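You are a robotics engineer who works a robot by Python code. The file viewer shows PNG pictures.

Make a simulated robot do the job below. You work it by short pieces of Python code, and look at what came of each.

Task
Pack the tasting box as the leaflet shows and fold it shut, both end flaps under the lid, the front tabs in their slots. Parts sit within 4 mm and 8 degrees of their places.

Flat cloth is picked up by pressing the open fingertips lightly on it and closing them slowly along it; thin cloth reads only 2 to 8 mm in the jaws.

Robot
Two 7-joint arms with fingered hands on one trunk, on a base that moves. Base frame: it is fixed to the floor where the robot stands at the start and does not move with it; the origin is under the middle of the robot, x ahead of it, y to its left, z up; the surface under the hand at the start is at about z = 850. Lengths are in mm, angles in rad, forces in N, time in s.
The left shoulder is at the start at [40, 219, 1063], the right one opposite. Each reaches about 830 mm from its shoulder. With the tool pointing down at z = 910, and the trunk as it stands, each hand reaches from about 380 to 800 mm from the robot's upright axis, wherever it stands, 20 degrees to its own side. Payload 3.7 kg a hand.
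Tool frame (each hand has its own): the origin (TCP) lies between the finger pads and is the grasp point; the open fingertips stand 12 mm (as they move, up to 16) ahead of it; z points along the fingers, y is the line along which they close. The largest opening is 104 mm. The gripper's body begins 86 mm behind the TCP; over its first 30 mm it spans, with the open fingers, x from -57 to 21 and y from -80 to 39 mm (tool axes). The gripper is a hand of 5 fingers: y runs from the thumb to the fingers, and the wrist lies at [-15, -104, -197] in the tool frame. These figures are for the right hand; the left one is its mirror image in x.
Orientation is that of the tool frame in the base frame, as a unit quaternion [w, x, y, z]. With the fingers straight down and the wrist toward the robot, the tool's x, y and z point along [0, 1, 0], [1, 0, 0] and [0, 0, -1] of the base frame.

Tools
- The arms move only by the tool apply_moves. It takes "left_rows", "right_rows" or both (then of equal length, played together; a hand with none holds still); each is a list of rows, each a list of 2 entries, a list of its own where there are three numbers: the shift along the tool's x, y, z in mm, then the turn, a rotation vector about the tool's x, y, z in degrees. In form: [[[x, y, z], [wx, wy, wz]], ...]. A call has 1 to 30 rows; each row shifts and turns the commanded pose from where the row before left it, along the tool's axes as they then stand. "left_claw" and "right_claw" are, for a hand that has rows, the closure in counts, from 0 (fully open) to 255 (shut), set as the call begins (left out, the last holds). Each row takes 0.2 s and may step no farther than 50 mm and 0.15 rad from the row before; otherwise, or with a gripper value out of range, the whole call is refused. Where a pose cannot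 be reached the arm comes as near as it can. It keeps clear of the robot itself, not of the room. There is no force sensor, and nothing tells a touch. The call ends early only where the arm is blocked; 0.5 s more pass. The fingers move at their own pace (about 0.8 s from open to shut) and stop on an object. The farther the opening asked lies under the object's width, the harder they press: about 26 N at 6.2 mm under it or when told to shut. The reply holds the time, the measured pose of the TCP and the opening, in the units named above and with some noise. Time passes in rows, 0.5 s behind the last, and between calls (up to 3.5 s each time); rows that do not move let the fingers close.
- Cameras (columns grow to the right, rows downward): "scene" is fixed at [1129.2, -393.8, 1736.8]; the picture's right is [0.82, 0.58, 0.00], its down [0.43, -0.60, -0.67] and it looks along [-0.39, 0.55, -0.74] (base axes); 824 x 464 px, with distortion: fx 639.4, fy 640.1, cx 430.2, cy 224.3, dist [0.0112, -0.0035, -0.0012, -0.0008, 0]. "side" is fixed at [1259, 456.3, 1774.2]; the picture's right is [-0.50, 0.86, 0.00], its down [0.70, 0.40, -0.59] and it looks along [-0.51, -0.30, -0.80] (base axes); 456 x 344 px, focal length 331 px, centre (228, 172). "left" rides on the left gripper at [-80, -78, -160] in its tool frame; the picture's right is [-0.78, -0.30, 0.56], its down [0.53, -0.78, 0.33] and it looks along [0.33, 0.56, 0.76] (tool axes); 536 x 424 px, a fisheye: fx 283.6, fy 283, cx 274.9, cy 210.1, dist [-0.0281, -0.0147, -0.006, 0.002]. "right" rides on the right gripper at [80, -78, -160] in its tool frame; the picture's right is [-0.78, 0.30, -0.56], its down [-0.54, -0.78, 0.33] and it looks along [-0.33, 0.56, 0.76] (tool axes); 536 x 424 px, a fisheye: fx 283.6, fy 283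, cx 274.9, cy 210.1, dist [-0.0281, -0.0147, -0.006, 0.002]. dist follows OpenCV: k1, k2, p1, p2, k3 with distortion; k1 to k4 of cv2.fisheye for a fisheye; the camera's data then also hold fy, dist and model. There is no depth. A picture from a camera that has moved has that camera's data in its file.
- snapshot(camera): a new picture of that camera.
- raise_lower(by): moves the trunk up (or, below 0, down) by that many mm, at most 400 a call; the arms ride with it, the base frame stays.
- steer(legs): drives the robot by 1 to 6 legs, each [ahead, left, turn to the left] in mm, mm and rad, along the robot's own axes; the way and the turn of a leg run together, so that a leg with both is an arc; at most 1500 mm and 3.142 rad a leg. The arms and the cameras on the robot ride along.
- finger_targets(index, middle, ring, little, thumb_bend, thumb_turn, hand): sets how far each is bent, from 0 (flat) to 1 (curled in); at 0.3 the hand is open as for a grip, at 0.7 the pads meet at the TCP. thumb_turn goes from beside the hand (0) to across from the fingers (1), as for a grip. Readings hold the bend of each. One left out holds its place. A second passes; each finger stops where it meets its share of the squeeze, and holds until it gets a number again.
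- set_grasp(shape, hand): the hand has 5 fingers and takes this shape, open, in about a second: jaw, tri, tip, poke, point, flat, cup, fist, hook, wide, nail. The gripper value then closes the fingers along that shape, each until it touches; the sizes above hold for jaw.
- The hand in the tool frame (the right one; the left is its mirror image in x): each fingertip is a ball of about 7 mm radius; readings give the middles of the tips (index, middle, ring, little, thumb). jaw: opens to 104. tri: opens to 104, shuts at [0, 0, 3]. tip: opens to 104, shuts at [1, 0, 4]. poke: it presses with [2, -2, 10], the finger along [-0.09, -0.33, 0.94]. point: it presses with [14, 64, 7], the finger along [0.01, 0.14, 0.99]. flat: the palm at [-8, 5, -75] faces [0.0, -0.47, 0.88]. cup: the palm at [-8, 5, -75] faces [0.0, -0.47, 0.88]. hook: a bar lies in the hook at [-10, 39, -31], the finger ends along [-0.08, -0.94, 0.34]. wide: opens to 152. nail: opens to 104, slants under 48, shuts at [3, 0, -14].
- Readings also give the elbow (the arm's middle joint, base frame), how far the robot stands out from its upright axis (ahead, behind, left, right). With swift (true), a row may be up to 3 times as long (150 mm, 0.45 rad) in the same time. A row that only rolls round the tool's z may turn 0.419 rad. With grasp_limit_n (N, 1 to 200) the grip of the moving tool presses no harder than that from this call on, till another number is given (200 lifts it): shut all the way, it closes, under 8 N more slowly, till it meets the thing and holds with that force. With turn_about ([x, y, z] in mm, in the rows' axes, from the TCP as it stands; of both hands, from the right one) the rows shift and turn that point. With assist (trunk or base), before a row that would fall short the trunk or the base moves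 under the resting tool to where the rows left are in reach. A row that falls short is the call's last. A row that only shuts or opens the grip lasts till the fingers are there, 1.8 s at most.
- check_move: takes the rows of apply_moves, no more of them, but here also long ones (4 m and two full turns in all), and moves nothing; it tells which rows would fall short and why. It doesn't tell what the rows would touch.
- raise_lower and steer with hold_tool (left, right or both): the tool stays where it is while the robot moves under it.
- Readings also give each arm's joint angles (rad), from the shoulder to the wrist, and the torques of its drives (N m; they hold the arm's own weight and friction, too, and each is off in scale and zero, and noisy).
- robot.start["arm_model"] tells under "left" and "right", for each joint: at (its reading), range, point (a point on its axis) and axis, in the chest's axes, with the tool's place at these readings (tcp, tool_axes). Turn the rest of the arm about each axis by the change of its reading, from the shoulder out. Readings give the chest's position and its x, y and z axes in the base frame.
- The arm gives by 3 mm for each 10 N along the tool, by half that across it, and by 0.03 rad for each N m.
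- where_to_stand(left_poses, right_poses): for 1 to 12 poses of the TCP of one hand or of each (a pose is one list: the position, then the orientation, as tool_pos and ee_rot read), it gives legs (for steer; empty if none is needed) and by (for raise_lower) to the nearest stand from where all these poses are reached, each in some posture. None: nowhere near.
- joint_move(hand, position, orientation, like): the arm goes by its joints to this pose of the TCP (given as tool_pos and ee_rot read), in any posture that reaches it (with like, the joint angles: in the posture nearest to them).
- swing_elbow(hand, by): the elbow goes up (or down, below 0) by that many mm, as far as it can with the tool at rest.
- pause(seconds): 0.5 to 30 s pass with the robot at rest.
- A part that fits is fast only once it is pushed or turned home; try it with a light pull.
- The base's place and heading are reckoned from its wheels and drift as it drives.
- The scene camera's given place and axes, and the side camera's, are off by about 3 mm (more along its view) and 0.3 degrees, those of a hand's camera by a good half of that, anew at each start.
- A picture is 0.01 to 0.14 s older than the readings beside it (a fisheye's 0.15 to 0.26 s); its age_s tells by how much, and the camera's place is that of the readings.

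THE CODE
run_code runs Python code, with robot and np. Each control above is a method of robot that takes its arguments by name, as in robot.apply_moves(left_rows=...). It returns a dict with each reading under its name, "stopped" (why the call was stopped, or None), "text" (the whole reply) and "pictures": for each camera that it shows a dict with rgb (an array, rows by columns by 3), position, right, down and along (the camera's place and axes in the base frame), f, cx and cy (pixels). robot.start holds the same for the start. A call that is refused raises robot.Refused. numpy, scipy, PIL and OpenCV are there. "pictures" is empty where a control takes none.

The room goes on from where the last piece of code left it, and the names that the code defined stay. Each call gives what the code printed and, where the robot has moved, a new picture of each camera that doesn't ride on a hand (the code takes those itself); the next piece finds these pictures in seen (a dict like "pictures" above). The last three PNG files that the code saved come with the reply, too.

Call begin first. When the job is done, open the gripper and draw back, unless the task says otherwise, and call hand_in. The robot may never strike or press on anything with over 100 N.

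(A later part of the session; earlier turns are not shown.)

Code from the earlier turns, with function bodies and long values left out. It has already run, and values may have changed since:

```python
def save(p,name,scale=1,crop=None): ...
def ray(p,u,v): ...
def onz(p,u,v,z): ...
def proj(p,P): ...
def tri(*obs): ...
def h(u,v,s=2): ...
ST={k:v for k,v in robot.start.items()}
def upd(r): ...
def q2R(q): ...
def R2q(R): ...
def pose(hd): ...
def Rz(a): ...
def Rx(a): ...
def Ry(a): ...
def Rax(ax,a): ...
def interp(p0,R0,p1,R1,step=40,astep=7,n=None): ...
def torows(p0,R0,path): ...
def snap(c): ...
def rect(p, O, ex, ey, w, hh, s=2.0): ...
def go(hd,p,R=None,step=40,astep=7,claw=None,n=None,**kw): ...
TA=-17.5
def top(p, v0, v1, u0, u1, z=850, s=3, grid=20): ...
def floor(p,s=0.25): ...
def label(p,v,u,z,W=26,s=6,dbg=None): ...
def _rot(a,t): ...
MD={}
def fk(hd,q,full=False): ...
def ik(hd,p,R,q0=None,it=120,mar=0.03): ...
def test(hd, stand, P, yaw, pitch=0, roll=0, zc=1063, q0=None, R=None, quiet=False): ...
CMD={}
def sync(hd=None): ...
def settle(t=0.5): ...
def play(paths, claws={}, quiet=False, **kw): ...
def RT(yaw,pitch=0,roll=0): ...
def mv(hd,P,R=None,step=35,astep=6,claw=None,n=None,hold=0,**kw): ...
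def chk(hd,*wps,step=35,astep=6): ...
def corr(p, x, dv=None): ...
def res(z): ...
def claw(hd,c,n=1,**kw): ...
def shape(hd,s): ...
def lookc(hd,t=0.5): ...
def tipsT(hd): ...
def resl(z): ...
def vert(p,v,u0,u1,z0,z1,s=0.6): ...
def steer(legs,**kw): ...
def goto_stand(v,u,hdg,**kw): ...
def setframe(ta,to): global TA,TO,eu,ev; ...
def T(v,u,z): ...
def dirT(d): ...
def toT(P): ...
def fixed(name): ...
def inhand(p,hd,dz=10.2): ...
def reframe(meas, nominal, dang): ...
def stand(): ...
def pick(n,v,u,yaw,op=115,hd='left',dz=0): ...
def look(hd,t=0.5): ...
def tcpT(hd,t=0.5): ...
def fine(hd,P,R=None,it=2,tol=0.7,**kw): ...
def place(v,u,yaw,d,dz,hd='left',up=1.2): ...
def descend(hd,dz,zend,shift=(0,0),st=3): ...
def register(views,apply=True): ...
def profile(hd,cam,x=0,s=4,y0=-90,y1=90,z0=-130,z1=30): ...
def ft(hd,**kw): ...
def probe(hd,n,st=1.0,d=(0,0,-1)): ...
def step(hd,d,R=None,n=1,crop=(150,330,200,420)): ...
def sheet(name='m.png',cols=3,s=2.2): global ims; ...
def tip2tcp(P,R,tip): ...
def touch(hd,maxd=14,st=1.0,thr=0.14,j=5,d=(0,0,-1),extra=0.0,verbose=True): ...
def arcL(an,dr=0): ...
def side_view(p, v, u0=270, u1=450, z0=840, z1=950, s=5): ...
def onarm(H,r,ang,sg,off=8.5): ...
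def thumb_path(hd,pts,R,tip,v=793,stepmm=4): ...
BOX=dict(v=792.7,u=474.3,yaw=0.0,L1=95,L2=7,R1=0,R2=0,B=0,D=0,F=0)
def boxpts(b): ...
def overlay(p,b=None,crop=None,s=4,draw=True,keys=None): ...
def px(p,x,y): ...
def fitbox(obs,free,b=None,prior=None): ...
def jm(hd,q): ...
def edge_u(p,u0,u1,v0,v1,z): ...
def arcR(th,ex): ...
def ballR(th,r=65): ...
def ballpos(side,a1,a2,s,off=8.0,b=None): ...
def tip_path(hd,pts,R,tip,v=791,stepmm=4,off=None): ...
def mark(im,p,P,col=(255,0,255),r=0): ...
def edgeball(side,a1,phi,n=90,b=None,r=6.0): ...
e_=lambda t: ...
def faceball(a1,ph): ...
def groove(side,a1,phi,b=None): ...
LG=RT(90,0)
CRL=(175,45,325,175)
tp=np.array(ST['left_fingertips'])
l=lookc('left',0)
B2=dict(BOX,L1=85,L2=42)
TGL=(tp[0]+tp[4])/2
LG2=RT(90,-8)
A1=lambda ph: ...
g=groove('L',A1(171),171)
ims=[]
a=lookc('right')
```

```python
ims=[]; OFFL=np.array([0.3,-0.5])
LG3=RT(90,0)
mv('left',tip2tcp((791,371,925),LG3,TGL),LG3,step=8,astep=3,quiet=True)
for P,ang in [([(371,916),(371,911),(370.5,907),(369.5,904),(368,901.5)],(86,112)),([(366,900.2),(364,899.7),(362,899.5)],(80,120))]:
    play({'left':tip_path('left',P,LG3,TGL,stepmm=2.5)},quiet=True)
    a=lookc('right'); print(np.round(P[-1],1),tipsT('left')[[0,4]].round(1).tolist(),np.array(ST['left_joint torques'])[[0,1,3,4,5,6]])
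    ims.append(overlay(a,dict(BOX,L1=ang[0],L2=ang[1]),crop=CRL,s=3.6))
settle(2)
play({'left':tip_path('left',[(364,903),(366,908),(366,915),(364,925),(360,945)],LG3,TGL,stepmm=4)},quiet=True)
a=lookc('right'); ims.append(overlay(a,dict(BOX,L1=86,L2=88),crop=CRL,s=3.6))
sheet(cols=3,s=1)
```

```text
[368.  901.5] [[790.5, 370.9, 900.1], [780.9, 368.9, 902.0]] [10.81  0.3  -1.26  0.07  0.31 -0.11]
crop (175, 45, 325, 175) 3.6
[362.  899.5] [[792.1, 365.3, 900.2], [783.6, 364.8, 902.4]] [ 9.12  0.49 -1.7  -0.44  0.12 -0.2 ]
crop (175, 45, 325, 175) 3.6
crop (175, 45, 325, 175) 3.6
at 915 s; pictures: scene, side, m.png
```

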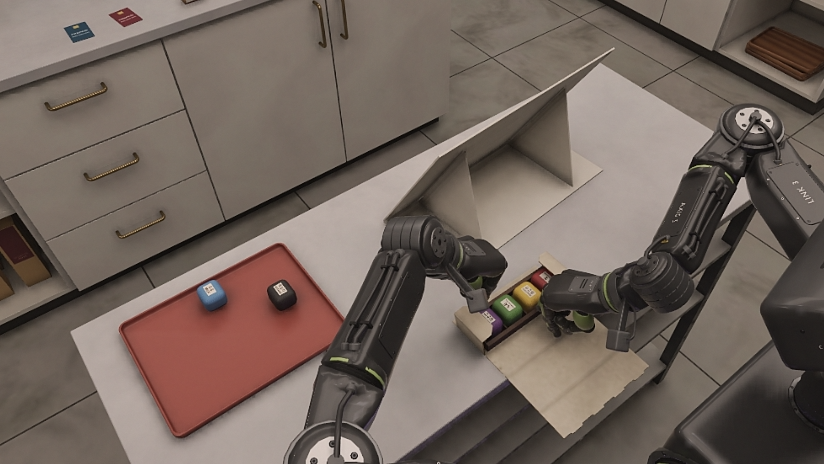

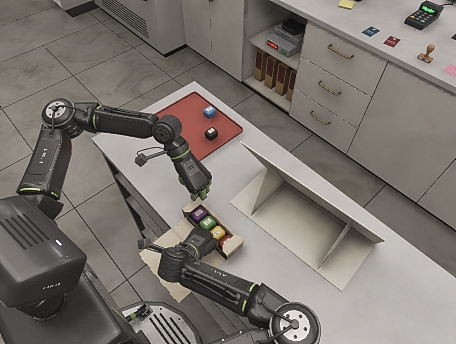

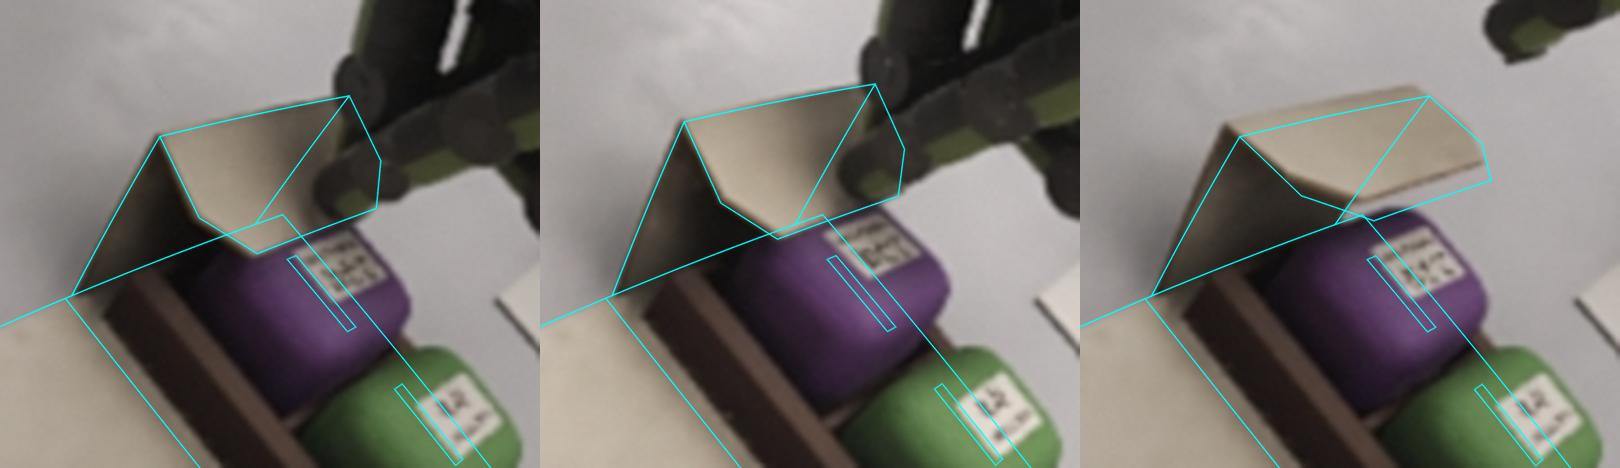

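```python
BOX.update(L1=81.5,L2=89)
c=toT(CMD['right'][0]); mv('right',c+[0,0,10],step=4,quiet=True); mv('right',(866,470,945),step=25,quiet=True)
mv('right',(850,560,960),RT(230,10),quiet=True); mv('right',(835,560,935),RT(230,10))
mv('left',(800,345,965),RT(100,0),quiet=True); mv('left',(835,330,935),RT(130,10))
a=lookc('right'); l=lookc('left',0)
print(toT(a['position']),toT(l['position']))
save(np.hstack([l['rgb'],a['rgb']]),'a.png',1.5)
save(np.vstack([top(l,745,845,335,555,851.5,6),top(a,745,845,335,555,851.5,6)]),'b.png')
```

```text
right T [836.2 558.6 936.1] err [ 1.2 -1.4  1.1] aerr [-0.3 -0.3 -0.1] w 0.2
left T [835.3 330.5 933.8] err [ 0.3  0.5 -1.2] aerr [ 0.   0.  -0.1] w 0.3
[ 961.14  585.36 1081.84] [ 963.19  300.27 1077.52]
at 925 s; pictures: scene, side, a.png, b.png
```

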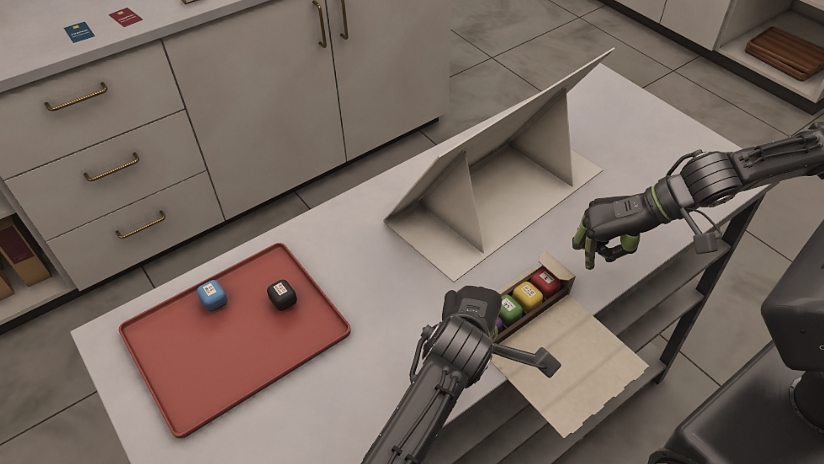

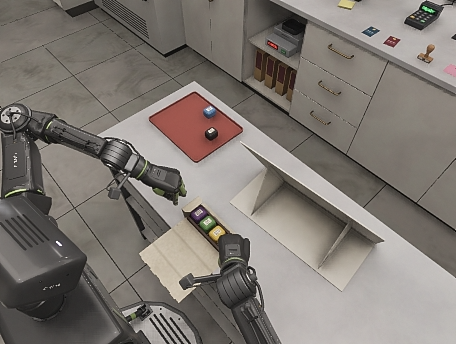

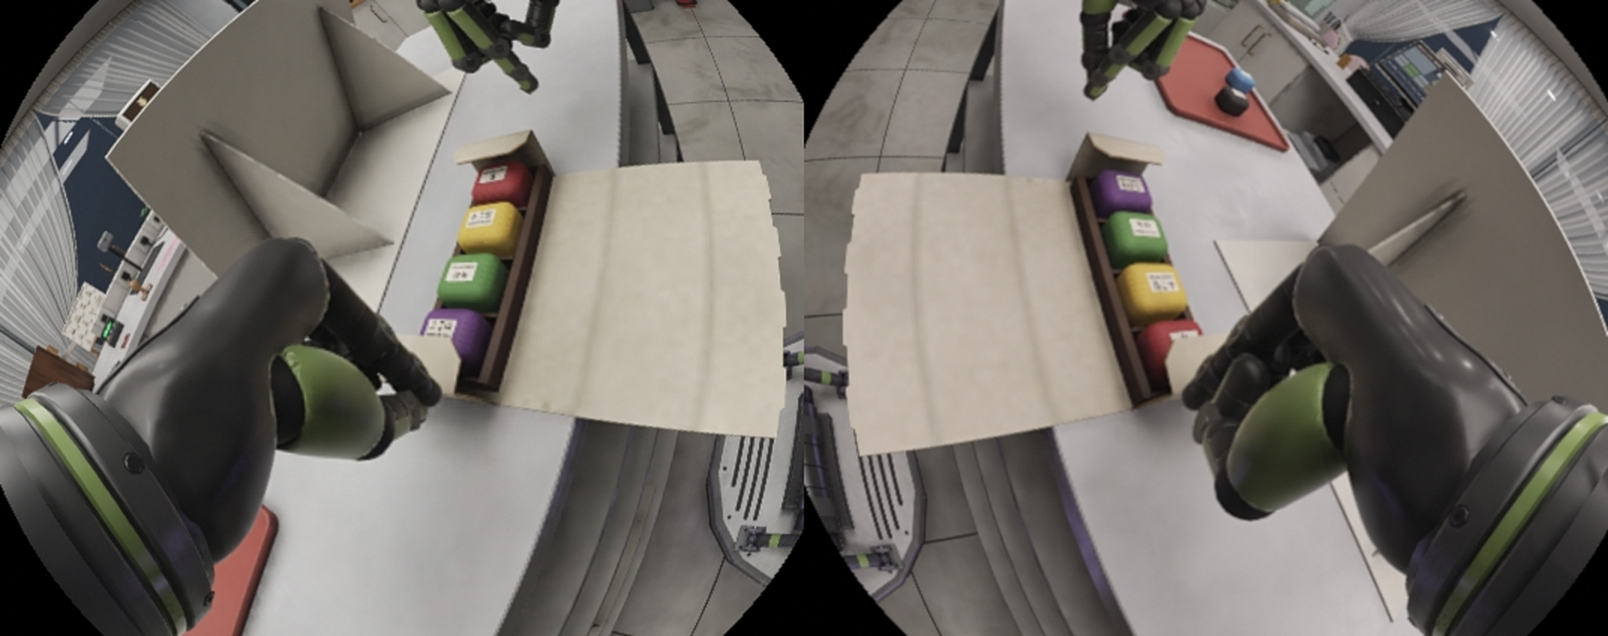

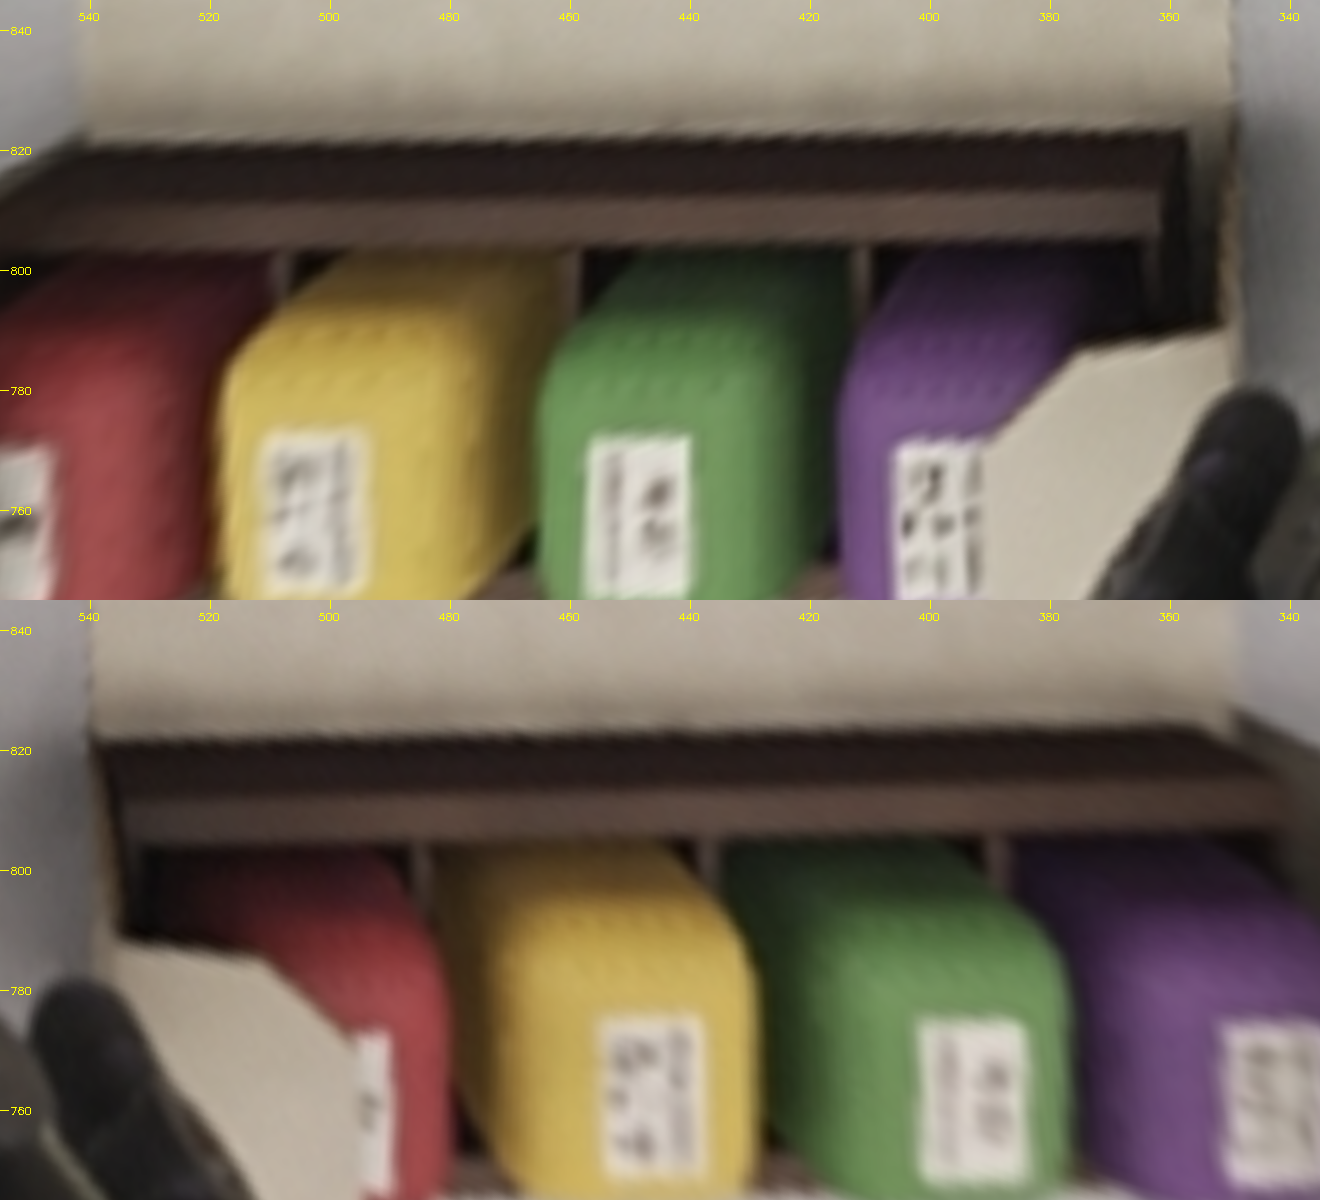

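```python
BOX.update(u=444.9,v=790.9,yaw=0.6)
mv('left',(810,315,950),RT(100,15),quiet=True); shape('left','poke'); claw('left',255,n=3); print(ST['left_fingertips'][0],ST['right_fingertips'][0])
RLP=RT(90,24); RRP=RT(270,24); TPL=np.array([-2,0,3.]); TP=np.array([2,0,3.])
mv('left',tip2tcp((791,322,915),RLP,TPL),RLP,quiet=True); mv('right',(810,580,940),RT(260,20),quiet=True); mv('right',tip2tcp((791,568,915),RRP,TP),RRP,quiet=True)
OFFR=np.array([1.5,-1.5]); OFFL=np.array([-0.5,0.5])
def both(pl,pr,stepmm=3): 
    A=tip_path('left',pl,RLP,TPL,stepmm=stepmm); B=tip_path('right',pr,RRP,TP,stepmm=stepmm); play({'left':A,'right':B},quiet=True)
both([(326,893)],[(564,893)],8)
for angs in [(82,86,90,94),(97,99.5,101.5)]:
    both([ballpos('L',t,0,-8,off=7.5) for t in angs],[ballpos('R',t,0,-8,off=7.5) for t in angs])
    a=lookc('right'); l=lookc('left',0); print(angs[-1],ballpos('L',angs[-1],0,-8,7.5).round(1),ballpos('R',angs[-1],0,-8,7.5).round(1),toT(l['tcp']+l['R']@TPL).round(1),toT(a['tcp']+a['R']@TP).round(1))
B2=dict(BOX,L1=101.5,R1=101.5)
save(np.hstack([overlay(l,B2,crop=(230,130,400,300),s=4.5),overlay(a,B2,crop=(140,130,310,300),s=4.5)]),'a.png')
save(np.vstack([top(l,790,845,335,555,851.5,6),top(a,790,845,335,555,851.5,6)]),'b.png')
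```

```text
[-2.3, -0.2, 3.1] [3.3, -0.1, 2.2]
94 [344.6 891.9] [545.2 891.9] [791.2 346.  889.4] [791.8 544.6 891.3]
101.5 [350.  892.2] [539.8 892.2] [791.9 348.  889.3] [791.7 538.9 892. ]
crop (230, 130, 400, 300) 4.5
crop (140, 130, 310, 300) 4.5
at 940 s; pictures: scene, side, a.png, b.png
```

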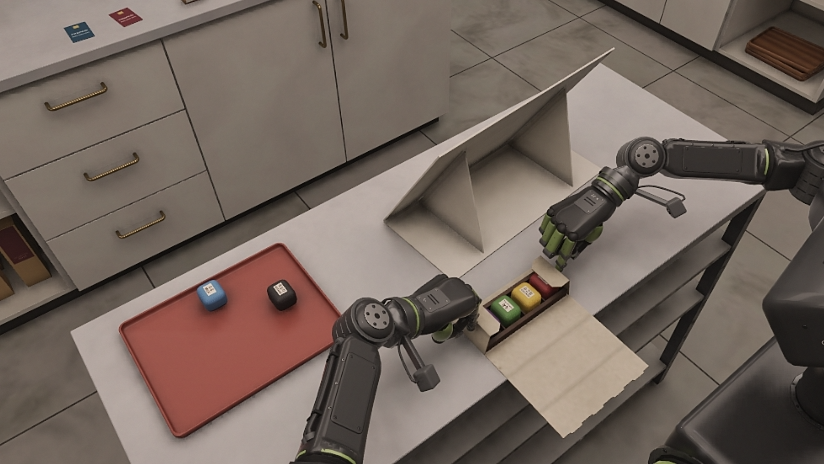

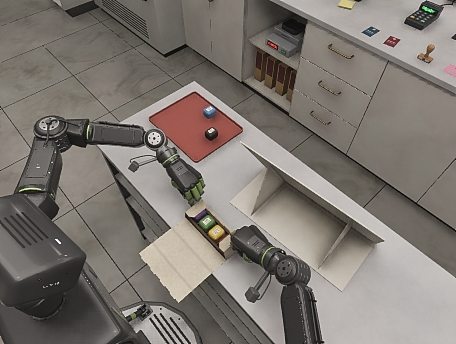

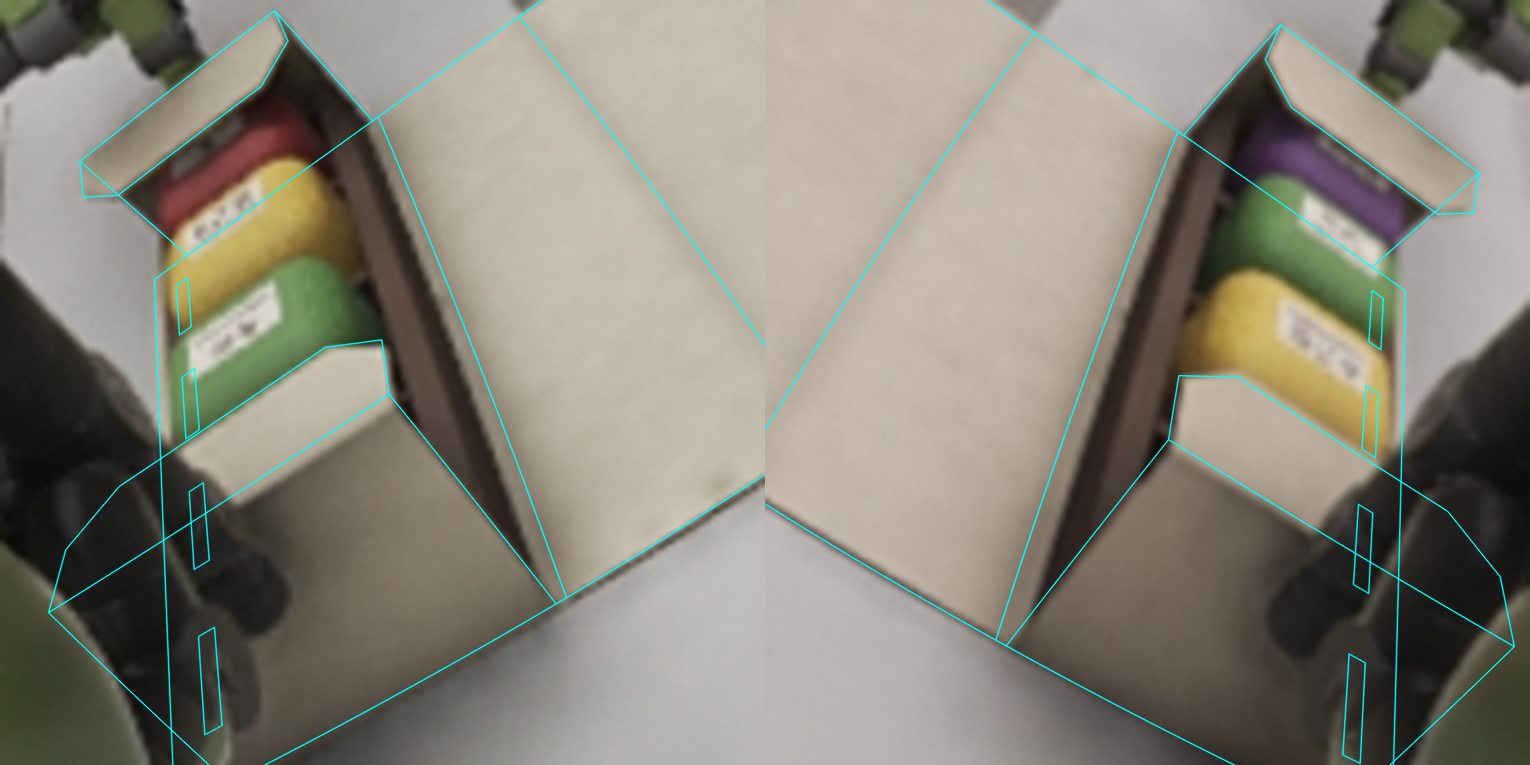

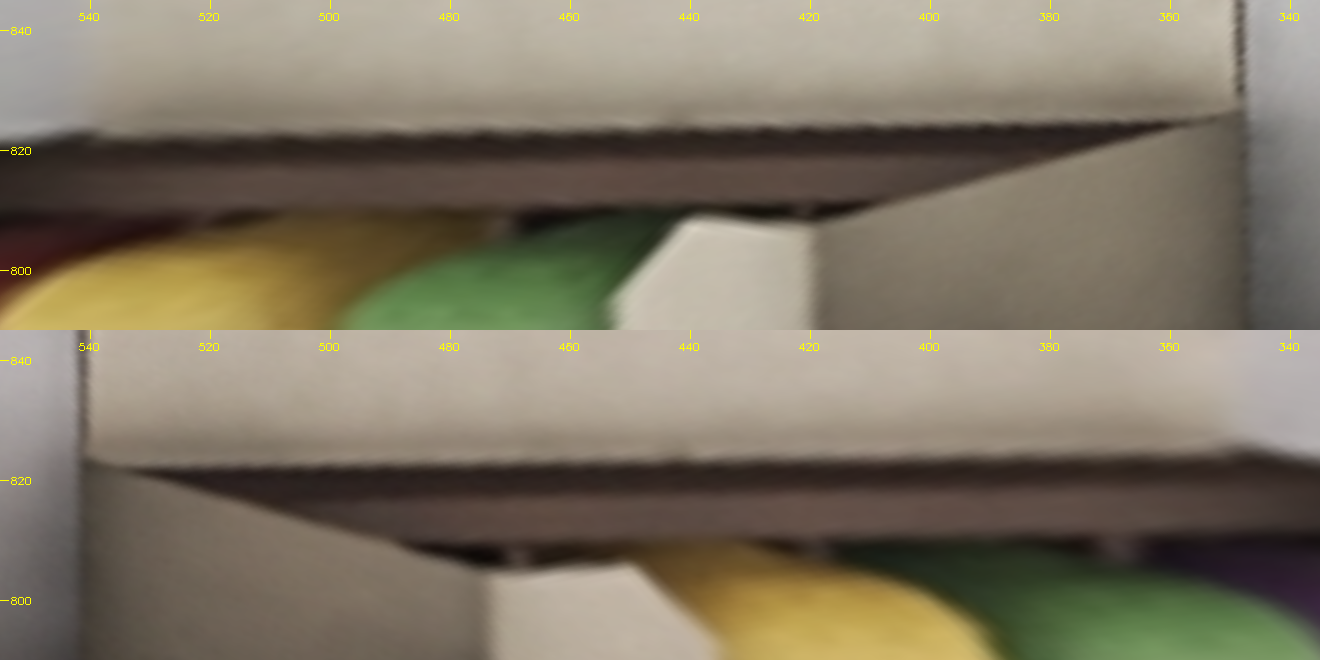

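```python
both([ballpos('L',t,0,-8,off=7.5) for t in (97,92,87,82)]+[(328,893)],[ballpos('R',t,0,-8,off=7.5) for t in (97,92,87,82)]+[(562,893)])
both([(322,930)],[(568,930)],15)
mv('left',(830,335,950),RT(135,10),quiet=True); mv('right',(830,555,950),RT(225,10),quiet=True)
mv('left',(835,340,930),RT(148,8)); 
l=lookc('left'); 
mv('left',(830,320,950),RT(130,10),quiet=True)
mv('right',(835,550,930),RT(212,8)); a=lookc('right')
print(toT(a['position']),toT(l['position']))
save(np.vstack([top(l,790,845,335,555,851.5,6),top(a,790,845,335,555,851.5,6)]),'b.png')
save(np.vstack([top(l,750,840,335,555,867,6),top(a,750,840,335,555,867,6)]),'c.png')
B2=dict(BOX,L1=86,R1=85)
save(np.hstack([overlay(l,B2,crop=(240,60,400,280),s=4),overlay(a,B2,crop=(140,60,300,280),s=4)]),'a.png')
for i,u in enumerate((375.5,421.5,468,514)):
    for p in (l,a):
        try: r=label(p,791,u,889); print(i,r[0].round(1),np.round(r[1:],1))
        except Exception as e: print(i,'x')
```

```text
left T [833.5 340.  927.4] err [-1.5 -0.  -2.6] aerr [ 0.2  0.4 -0. ] w 0.3
right T [835.6 547.5 931.9] err [ 0.6 -2.5  1.9] aerr [-0.2 -0.3  0.3] w 0.2
[ 956.86  533.62 1080.76] [ 961.63  355.51 1072.72]
crop (240, 60, 400, 280) 4
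crop (140, 60, 300, 280) 4
0 [790.4 375.5 889. ] [-90.   51.8  50.7]
0 [791.4 383.1 889. ] [ 1.7 22.9  9.9]
1 [793.2 420.6 889. ] [ 0.  22.8 14.7]
1 [792.3 423.2 889. ] [ 0.  22.8 15. ]
2 [794.1 465.3 889. ] [ 1.3 23.1 15.1]
2 [793.4 468.2 889. ] [ 0.6 23.3 15. ]
3 [792.1 506.1 889. ] [-2.  22.9 10.3]
3 [787.4 514.  889. ] [-90.   51.8  44.7]
at 952 s; pictures: scene, side, b.png, c.png, a.png
```

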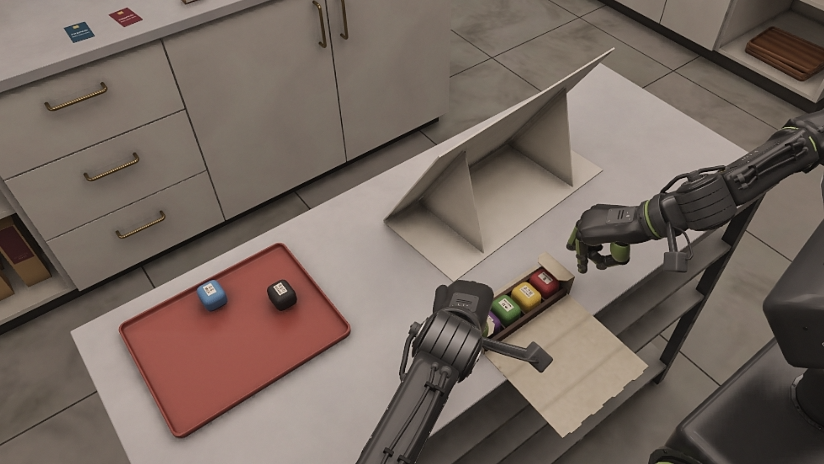

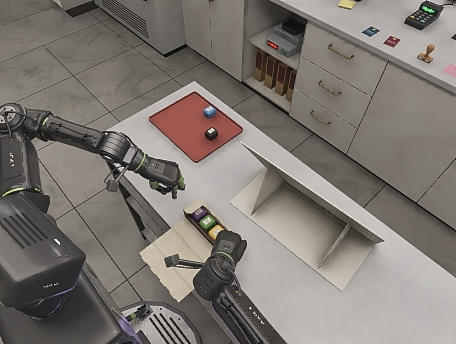

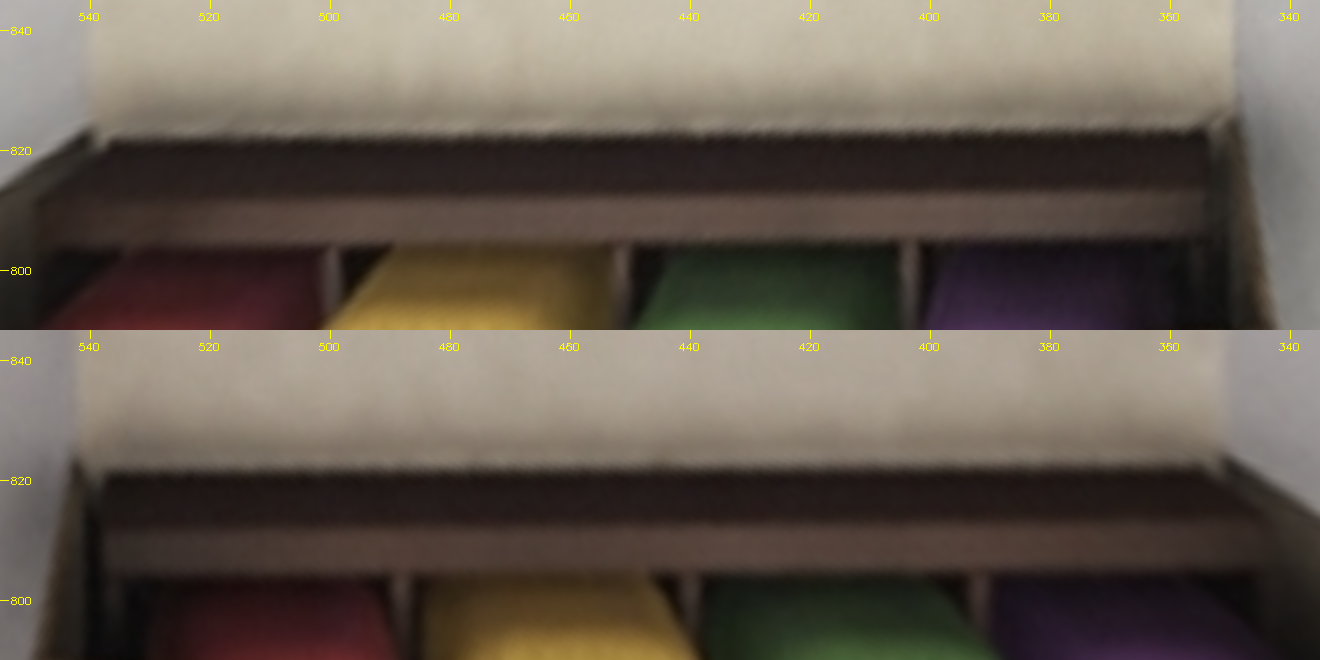

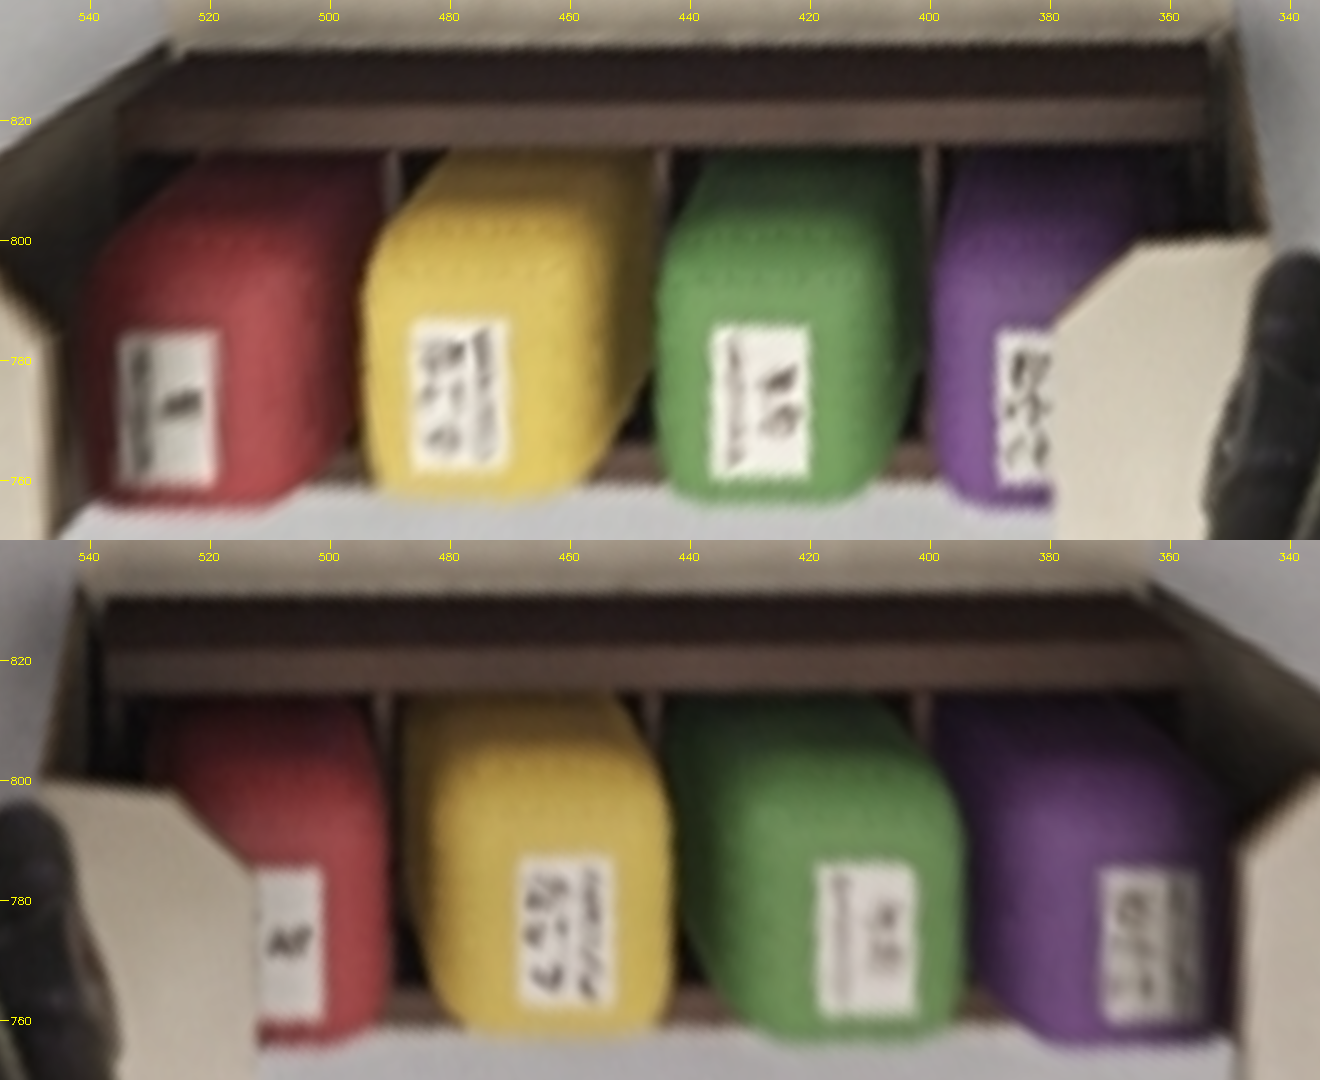

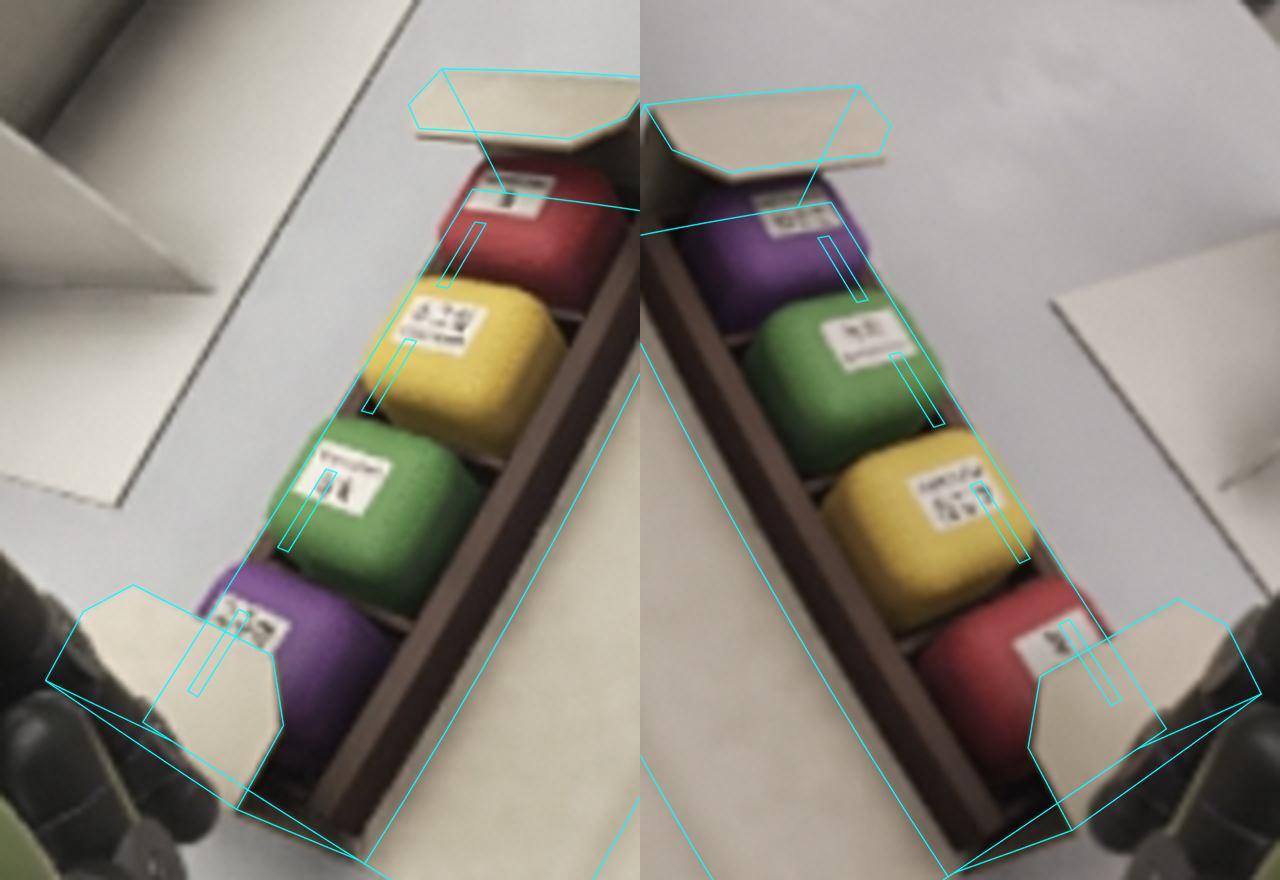

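```python
BOX.update(u=445.3,v=790.7,yaw=0.6,L1=86,L2=89,R1=85,R2=87)
PTR=np.array([14,64,7.]); PTL=np.array([-14,64,7.])
def tt(hd,P,R,tip,q0=None):
    c=tip2tcp(P,R,tip); q,e,a_,m=test(hd,stand(),tuple(c),0,R=Rz(-TA)@R,q0=np.array(ST[hd+'_joint angles']) if q0 is None else q0,quiet=True)
    sx=1 if hd=='right' else -1
    print(hd,P,'OK' if e<1 and a_<.5 else 'NO',np.round(q,2),'mg',round(m,2),'wrist',(c+dirT(R@np.array([-15*sx,-104,-197.]))).round(),'cam',(c+dirT(R@np.array([80*sx,-78,-160.]))).round()); return q
for yaw,pit in [(270,55),(255,55),(270,45)]:
    print(yaw,pit); q=None
    for P in [(975,560,880),(975,515,825),(955,515,925),(900,515,980),(830,515,1000),(770,515,980),(740,515,920)]: q=tt('right',P,RT(yaw,pit),PTR,q)
for yaw,pit in [(90,35),(75,35),(60,35)]: tt('left',(783,384,896),RT(yaw,pit),PTL)
print(MD['right']['lo'],MD['right']['hi'])
```

```text
270 55
right (975, 560, 880) OK [ 1.22  1.41 -1.98  2.08  0.11  0.93  0.75] mg 0.43 wrist [946. 823. 859.] cam [1041.  778.  859.]
right (975, 515, 825) OK [ 0.9   1.22 -1.76  2.    0.12  0.82  0.63] mg 0.51 wrist [946. 778. 804.] cam [1041.  733.  804.]
right (955, 515, 925) OK [ 1.02  1.35 -1.58  2.19  0.05  0.75  0.97] mg 0.33 wrist [926. 778. 904.] cam [1021.  733.  904.]
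right (900, 515, 980) OK [ 1.13  1.28 -1.44  2.09 -0.    0.77  1.26] mg 0.42 wrist [871. 778. 959.] cam [966. 733. 959.]
right (830, 515, 1000) OK [ 1.2   1.12 -1.38  1.84 -0.06  0.86  1.41] mg 0.67 wrist [801. 778. 979.] cam [896. 733. 979.]
right (770, 515, 980) OK [ 1.19  0.95 -1.36  1.56 -0.1   0.98  1.42] mg 0.95 wrist [741. 778. 959.] cam [836. 733. 959.]
right (740, 515, 920) OK [ 1.1   0.82 -1.34  1.32 -0.14  1.1   1.33] mg 0.91 wrist [711. 778. 899.] cam [806. 733. 899.]
255 55
right (975, 560, 880) OK [ 0.9   1.55 -1.79  2.25  0.34  0.76  0.44] mg 0.26 wrist [1015.  822.  859.] cam [1095.  754.  859.]
right (975, 515, 825) OK [ 0.66  1.32 -1.67  2.16  0.44  0.67  0.22] mg 0.35 wrist [1015.  777.  804.] cam [1095.  709.  804.]
right (955, 515, 925) OK [ 0.78  1.49 -1.49  2.39  0.39  0.53  0.54] mg 0.13 wrist [995. 777. 904.] cam [1075.  709.  904.]
right (900, 515, 980) OK [ 0.94  1.44 -1.34  2.33  0.23  0.47  0.97] mg 0.19 wrist [940. 777. 959.] cam [1020.  709.  959.]
right (830, 515, 1000) OK [ 1.07  1.28 -1.3   2.11  0.05  0.5   1.28] mg 0.4 wrist [870. 777. 979.] cam [950. 709. 979.]
right (770, 515, 980) OK [ 1.08  1.12 -1.31  1.86 -0.02  0.6   1.32] mg 0.65 wrist [810. 777. 959.] cam [890. 709. 959.]
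right (740, 515, 920) OK [ 0.97  1.   -1.29  1.65 -0.04  0.7   1.22] mg 0.86 wrist [780. 777. 899.] cam [860. 709. 899.]
270 45
right (975, 560, 880) OK [-0.25  1.3  -0.2   2.18  2.64 -0.9  -1.72] mg 0.23 wrist [946. 823. 905.] cam [1041.  778.  898.]
right (975, 515, 825) OK [-0.17  0.96 -0.29  2.13  2.23 -0.96 -1.52] mg 0.39 wrist [946. 778. 850.] cam [1041.  733.  843.]
right (955, 515, 925) OK [-0.02  0.93 -0.1   2.27  2.18 -1.03 -1.11] mg 0.25 wrist [926. 778. 950.] cam [1021.  733.  943.]
right (900, 515, 980) OK [ 0.32  0.81 -0.15  2.13  2.13 -1.16 -0.88] mg 0.38 wrist [ 871.  778. 1005.] cam [966. 733. 998.]
right (830, 515, 1000) OK [ 0.57  0.67 -0.23  1.87  2.08 -1.29 -0.86] mg 0.64 wrist [ 801.  778. 1025.] cam [ 896.  733. 1018.]
right (770, 515, 980) OK [ 0.69  0.56 -0.29  1.6   2.02 -1.39 -0.98] mg 0.62 wrist [ 741.  778. 1005.] cam [836. 733. 998.]
right (740, 515, 920) OK [ 0.68  0.49 -0.31  1.39  1.99 -1.44 -1.18] mg 0.57 wrist [711. 778. 945.] cam [806. 733. 938.]
left (783, 384, 896) OK [ 1.07  0.98 -1.19  1.61  2.52 -1.02 -1.4 ] mg 0.34 wrist [754. 129. 967.] cam [849. 172. 951.]
left (783, 384, 896) OK [ 1.15  0.77 -1.18  1.29  2.51 -1.38 -1.51] mg 0.35 wrist [689. 146. 967.] cam [792. 162. 951.]
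left (783, 384, 896) OK [ 1.24  0.53 -1.21  0.93  2.48 -1.73 -1.65] mg 0.28 wrist [631. 178. 967.] cam [734. 167. 951.]
[-1.15 -0.4  -2.57  0.03 -2.86 -2.01 -3.  ] [2.97 2.57 2.57 2.51 2.86 2.01 3.  ]
at 952 s; pictures: none, as the robot has not moved
```

```python
mv('right',(840,620,985),RT(250,15),quiet=True)
mv('left',(810,300,985),RT(95,20),quiet=True)
shape('left','point'); shape('right','point')
print(np.array(ST['left_fingertips']),np.array(ST['right_fingertips']))
RLH=RT(85,33)
t=chk('left',(tip2tcp((783,370,960),RLH,PTL),RLH),(tip2tcp((783,384,896),RLH,PTL),RLH))
if 'every row' in t: mv('left',tip2tcp((783,375,935),RLH,PTL),RLH)
l=lookc('left'); a=lookc('right',0); save(np.hstack([l['rgb'],a['rgb']]),'a.png',1.5); print(tipsT('left').round(1),ST['left_elbow'] if 'left_elbow' in ST else [k for k in ST if 'elbow' in k])
```

```text
[[-13.   59.4   3. ]
 [  8.9  -7.2 -57.4]
 [ 25.4 -10.9 -61.4]
 [ 36.9 -10.1 -67.6]
 [-18.4  31.1 -26.8]] [[ 14.2  68.7  -3.7]
 [ -9.9  -7.9 -54.8]
 [-24.3  -9.4 -59.9]
 [-39.6 -10.8 -59.1]
 [ 19.2  34.6 -27.8]]
every row is in reach
left T [764.6 320.1 904.4] err [ 0.6  1.1 -1.6] aerr [-0.2  0.2 -0.2] w 0.3
[[781.8 369.9 933.5]
 [751.9 283.6 948.3]
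 [735.  279.9 949.7]
 [723.3 278.2 955.4]
 [783.5 329.7 943.2]] [934.5, -309.9, 1036.1]
at 961 s; pictures: scene, side, a.png
```

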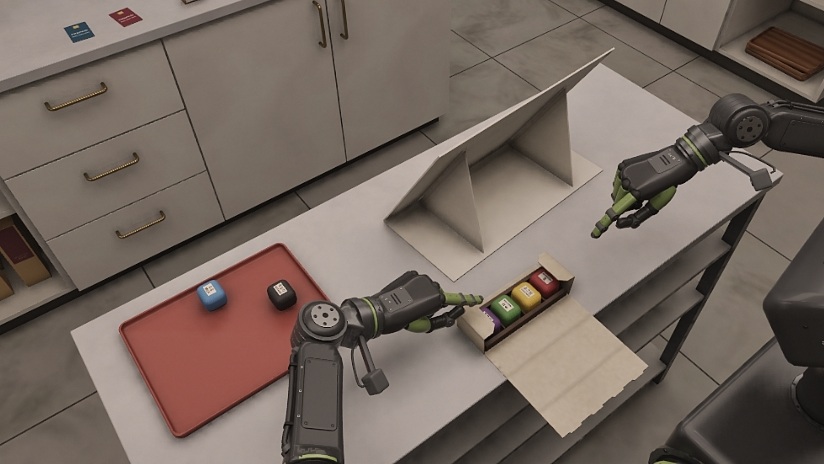

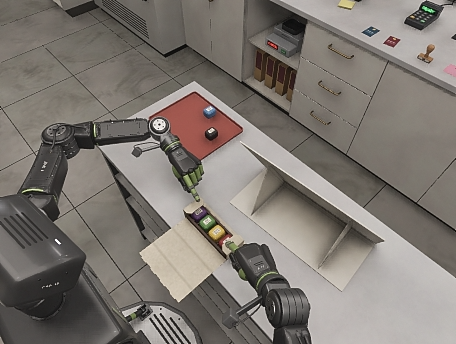

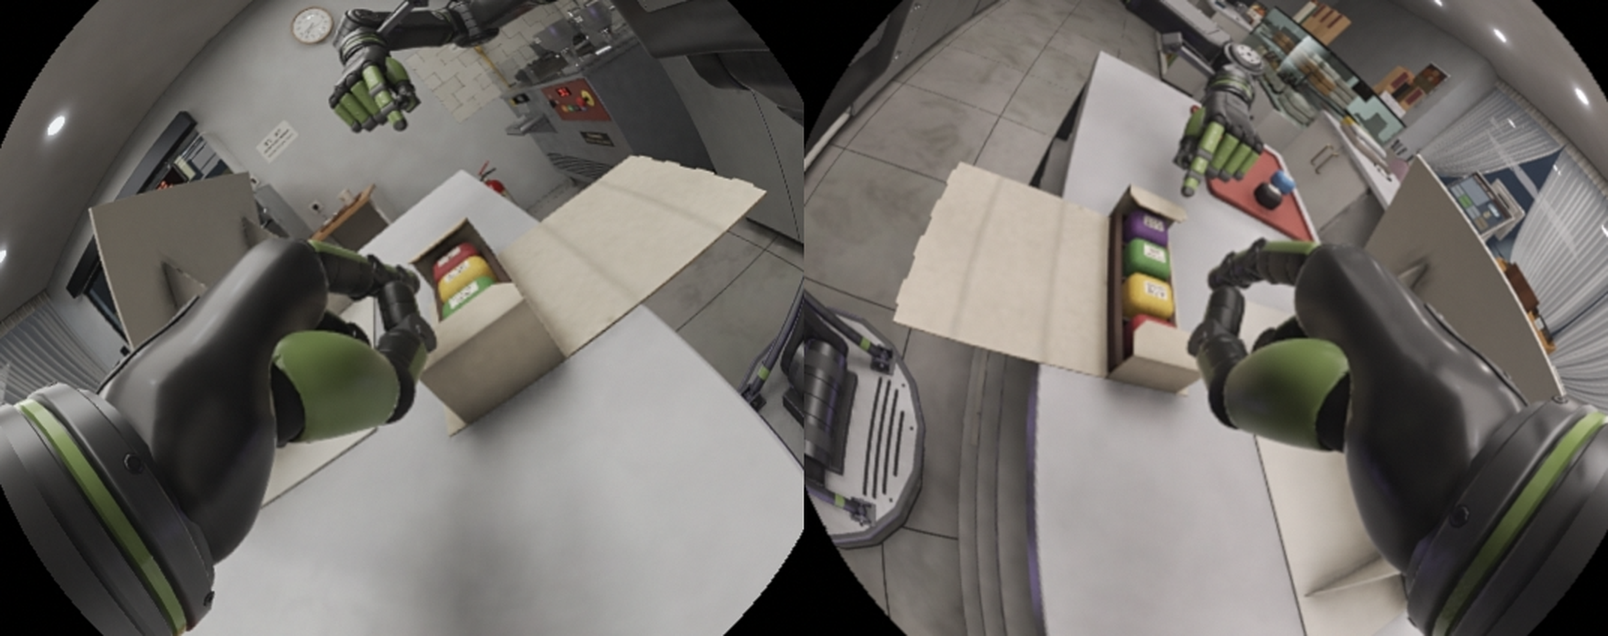

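```python
settle(1); PTL=np.array(ST['left_fingertips'][0]); PTR=np.array(ST['right_fingertips'][0]); print(PTL,PTR,ST['left_fingertips'][4])
RLH=RT(62,23)
tt('left',(781,387,896),RLH,PTL); print('thumb',(tip2tcp((781,387,896),RLH,PTL)+dirT(RLH@np.array(ST['left_fingertips'][4]))).round(1))
t=chk('left',(tip2tcp((781,387,935),RLH,PTL),RLH),(tip2tcp((781,387,896),RLH,PTL),RLH))
if 'every row' in t:
    mv('left',tip2tcp((781,387,935),RLH,PTL),RLH,astep=5); mv('left',tip2tcp((781,387,906),RLH,PTL),RLH,step=10)
mv('right',(870,560,960),RT(235,10),quiet=True)
l=lookc('left'); a=lookc('right',0); print(tipsT('left').round(1))
save(np.hstack([overlay(l,BOX,crop=(230,120,400,290),s=4),mark(overlay(a,BOX,crop=(160,50,330,220),s=4),a,tipsT('left')[0],r=7)]),'a.png')
```

```text
[-13.   59.4   3. ] [14.2 62.4  0.2] [-18.4, 31.1, -26.8]
left (781, 387, 896) OK [ 1.29  0.59 -1.2   1.13  2.32 -1.62 -1.5 ] mg 0.39 wrist [ 649.  198. 1016.] cam [751. 188. 992.]
thumb [768.1 351.2 912.4]
every row is in reach
left T [744.3 343.2 913. ] err [ 1.  -0.6 -1.6] aerr [-0.1  0.2  0.2] w 0.3
left T [744.5 343.4 883. ] err [ 1.2 -0.4 -2.6] aerr [-0.2  0.2  0.1] w 0.3
[[782.2 386.3 903.1]
 [723.1 321.7 932.9]
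 [706.2 325.  935.2]
 [695.3 328.9 941.2]
 [769.3 350.5 919.5]]
crop (230, 120, 400, 290) 4
crop (160, 50, 330, 220) 4
at 966 s; pictures: scene, side, a.png
```

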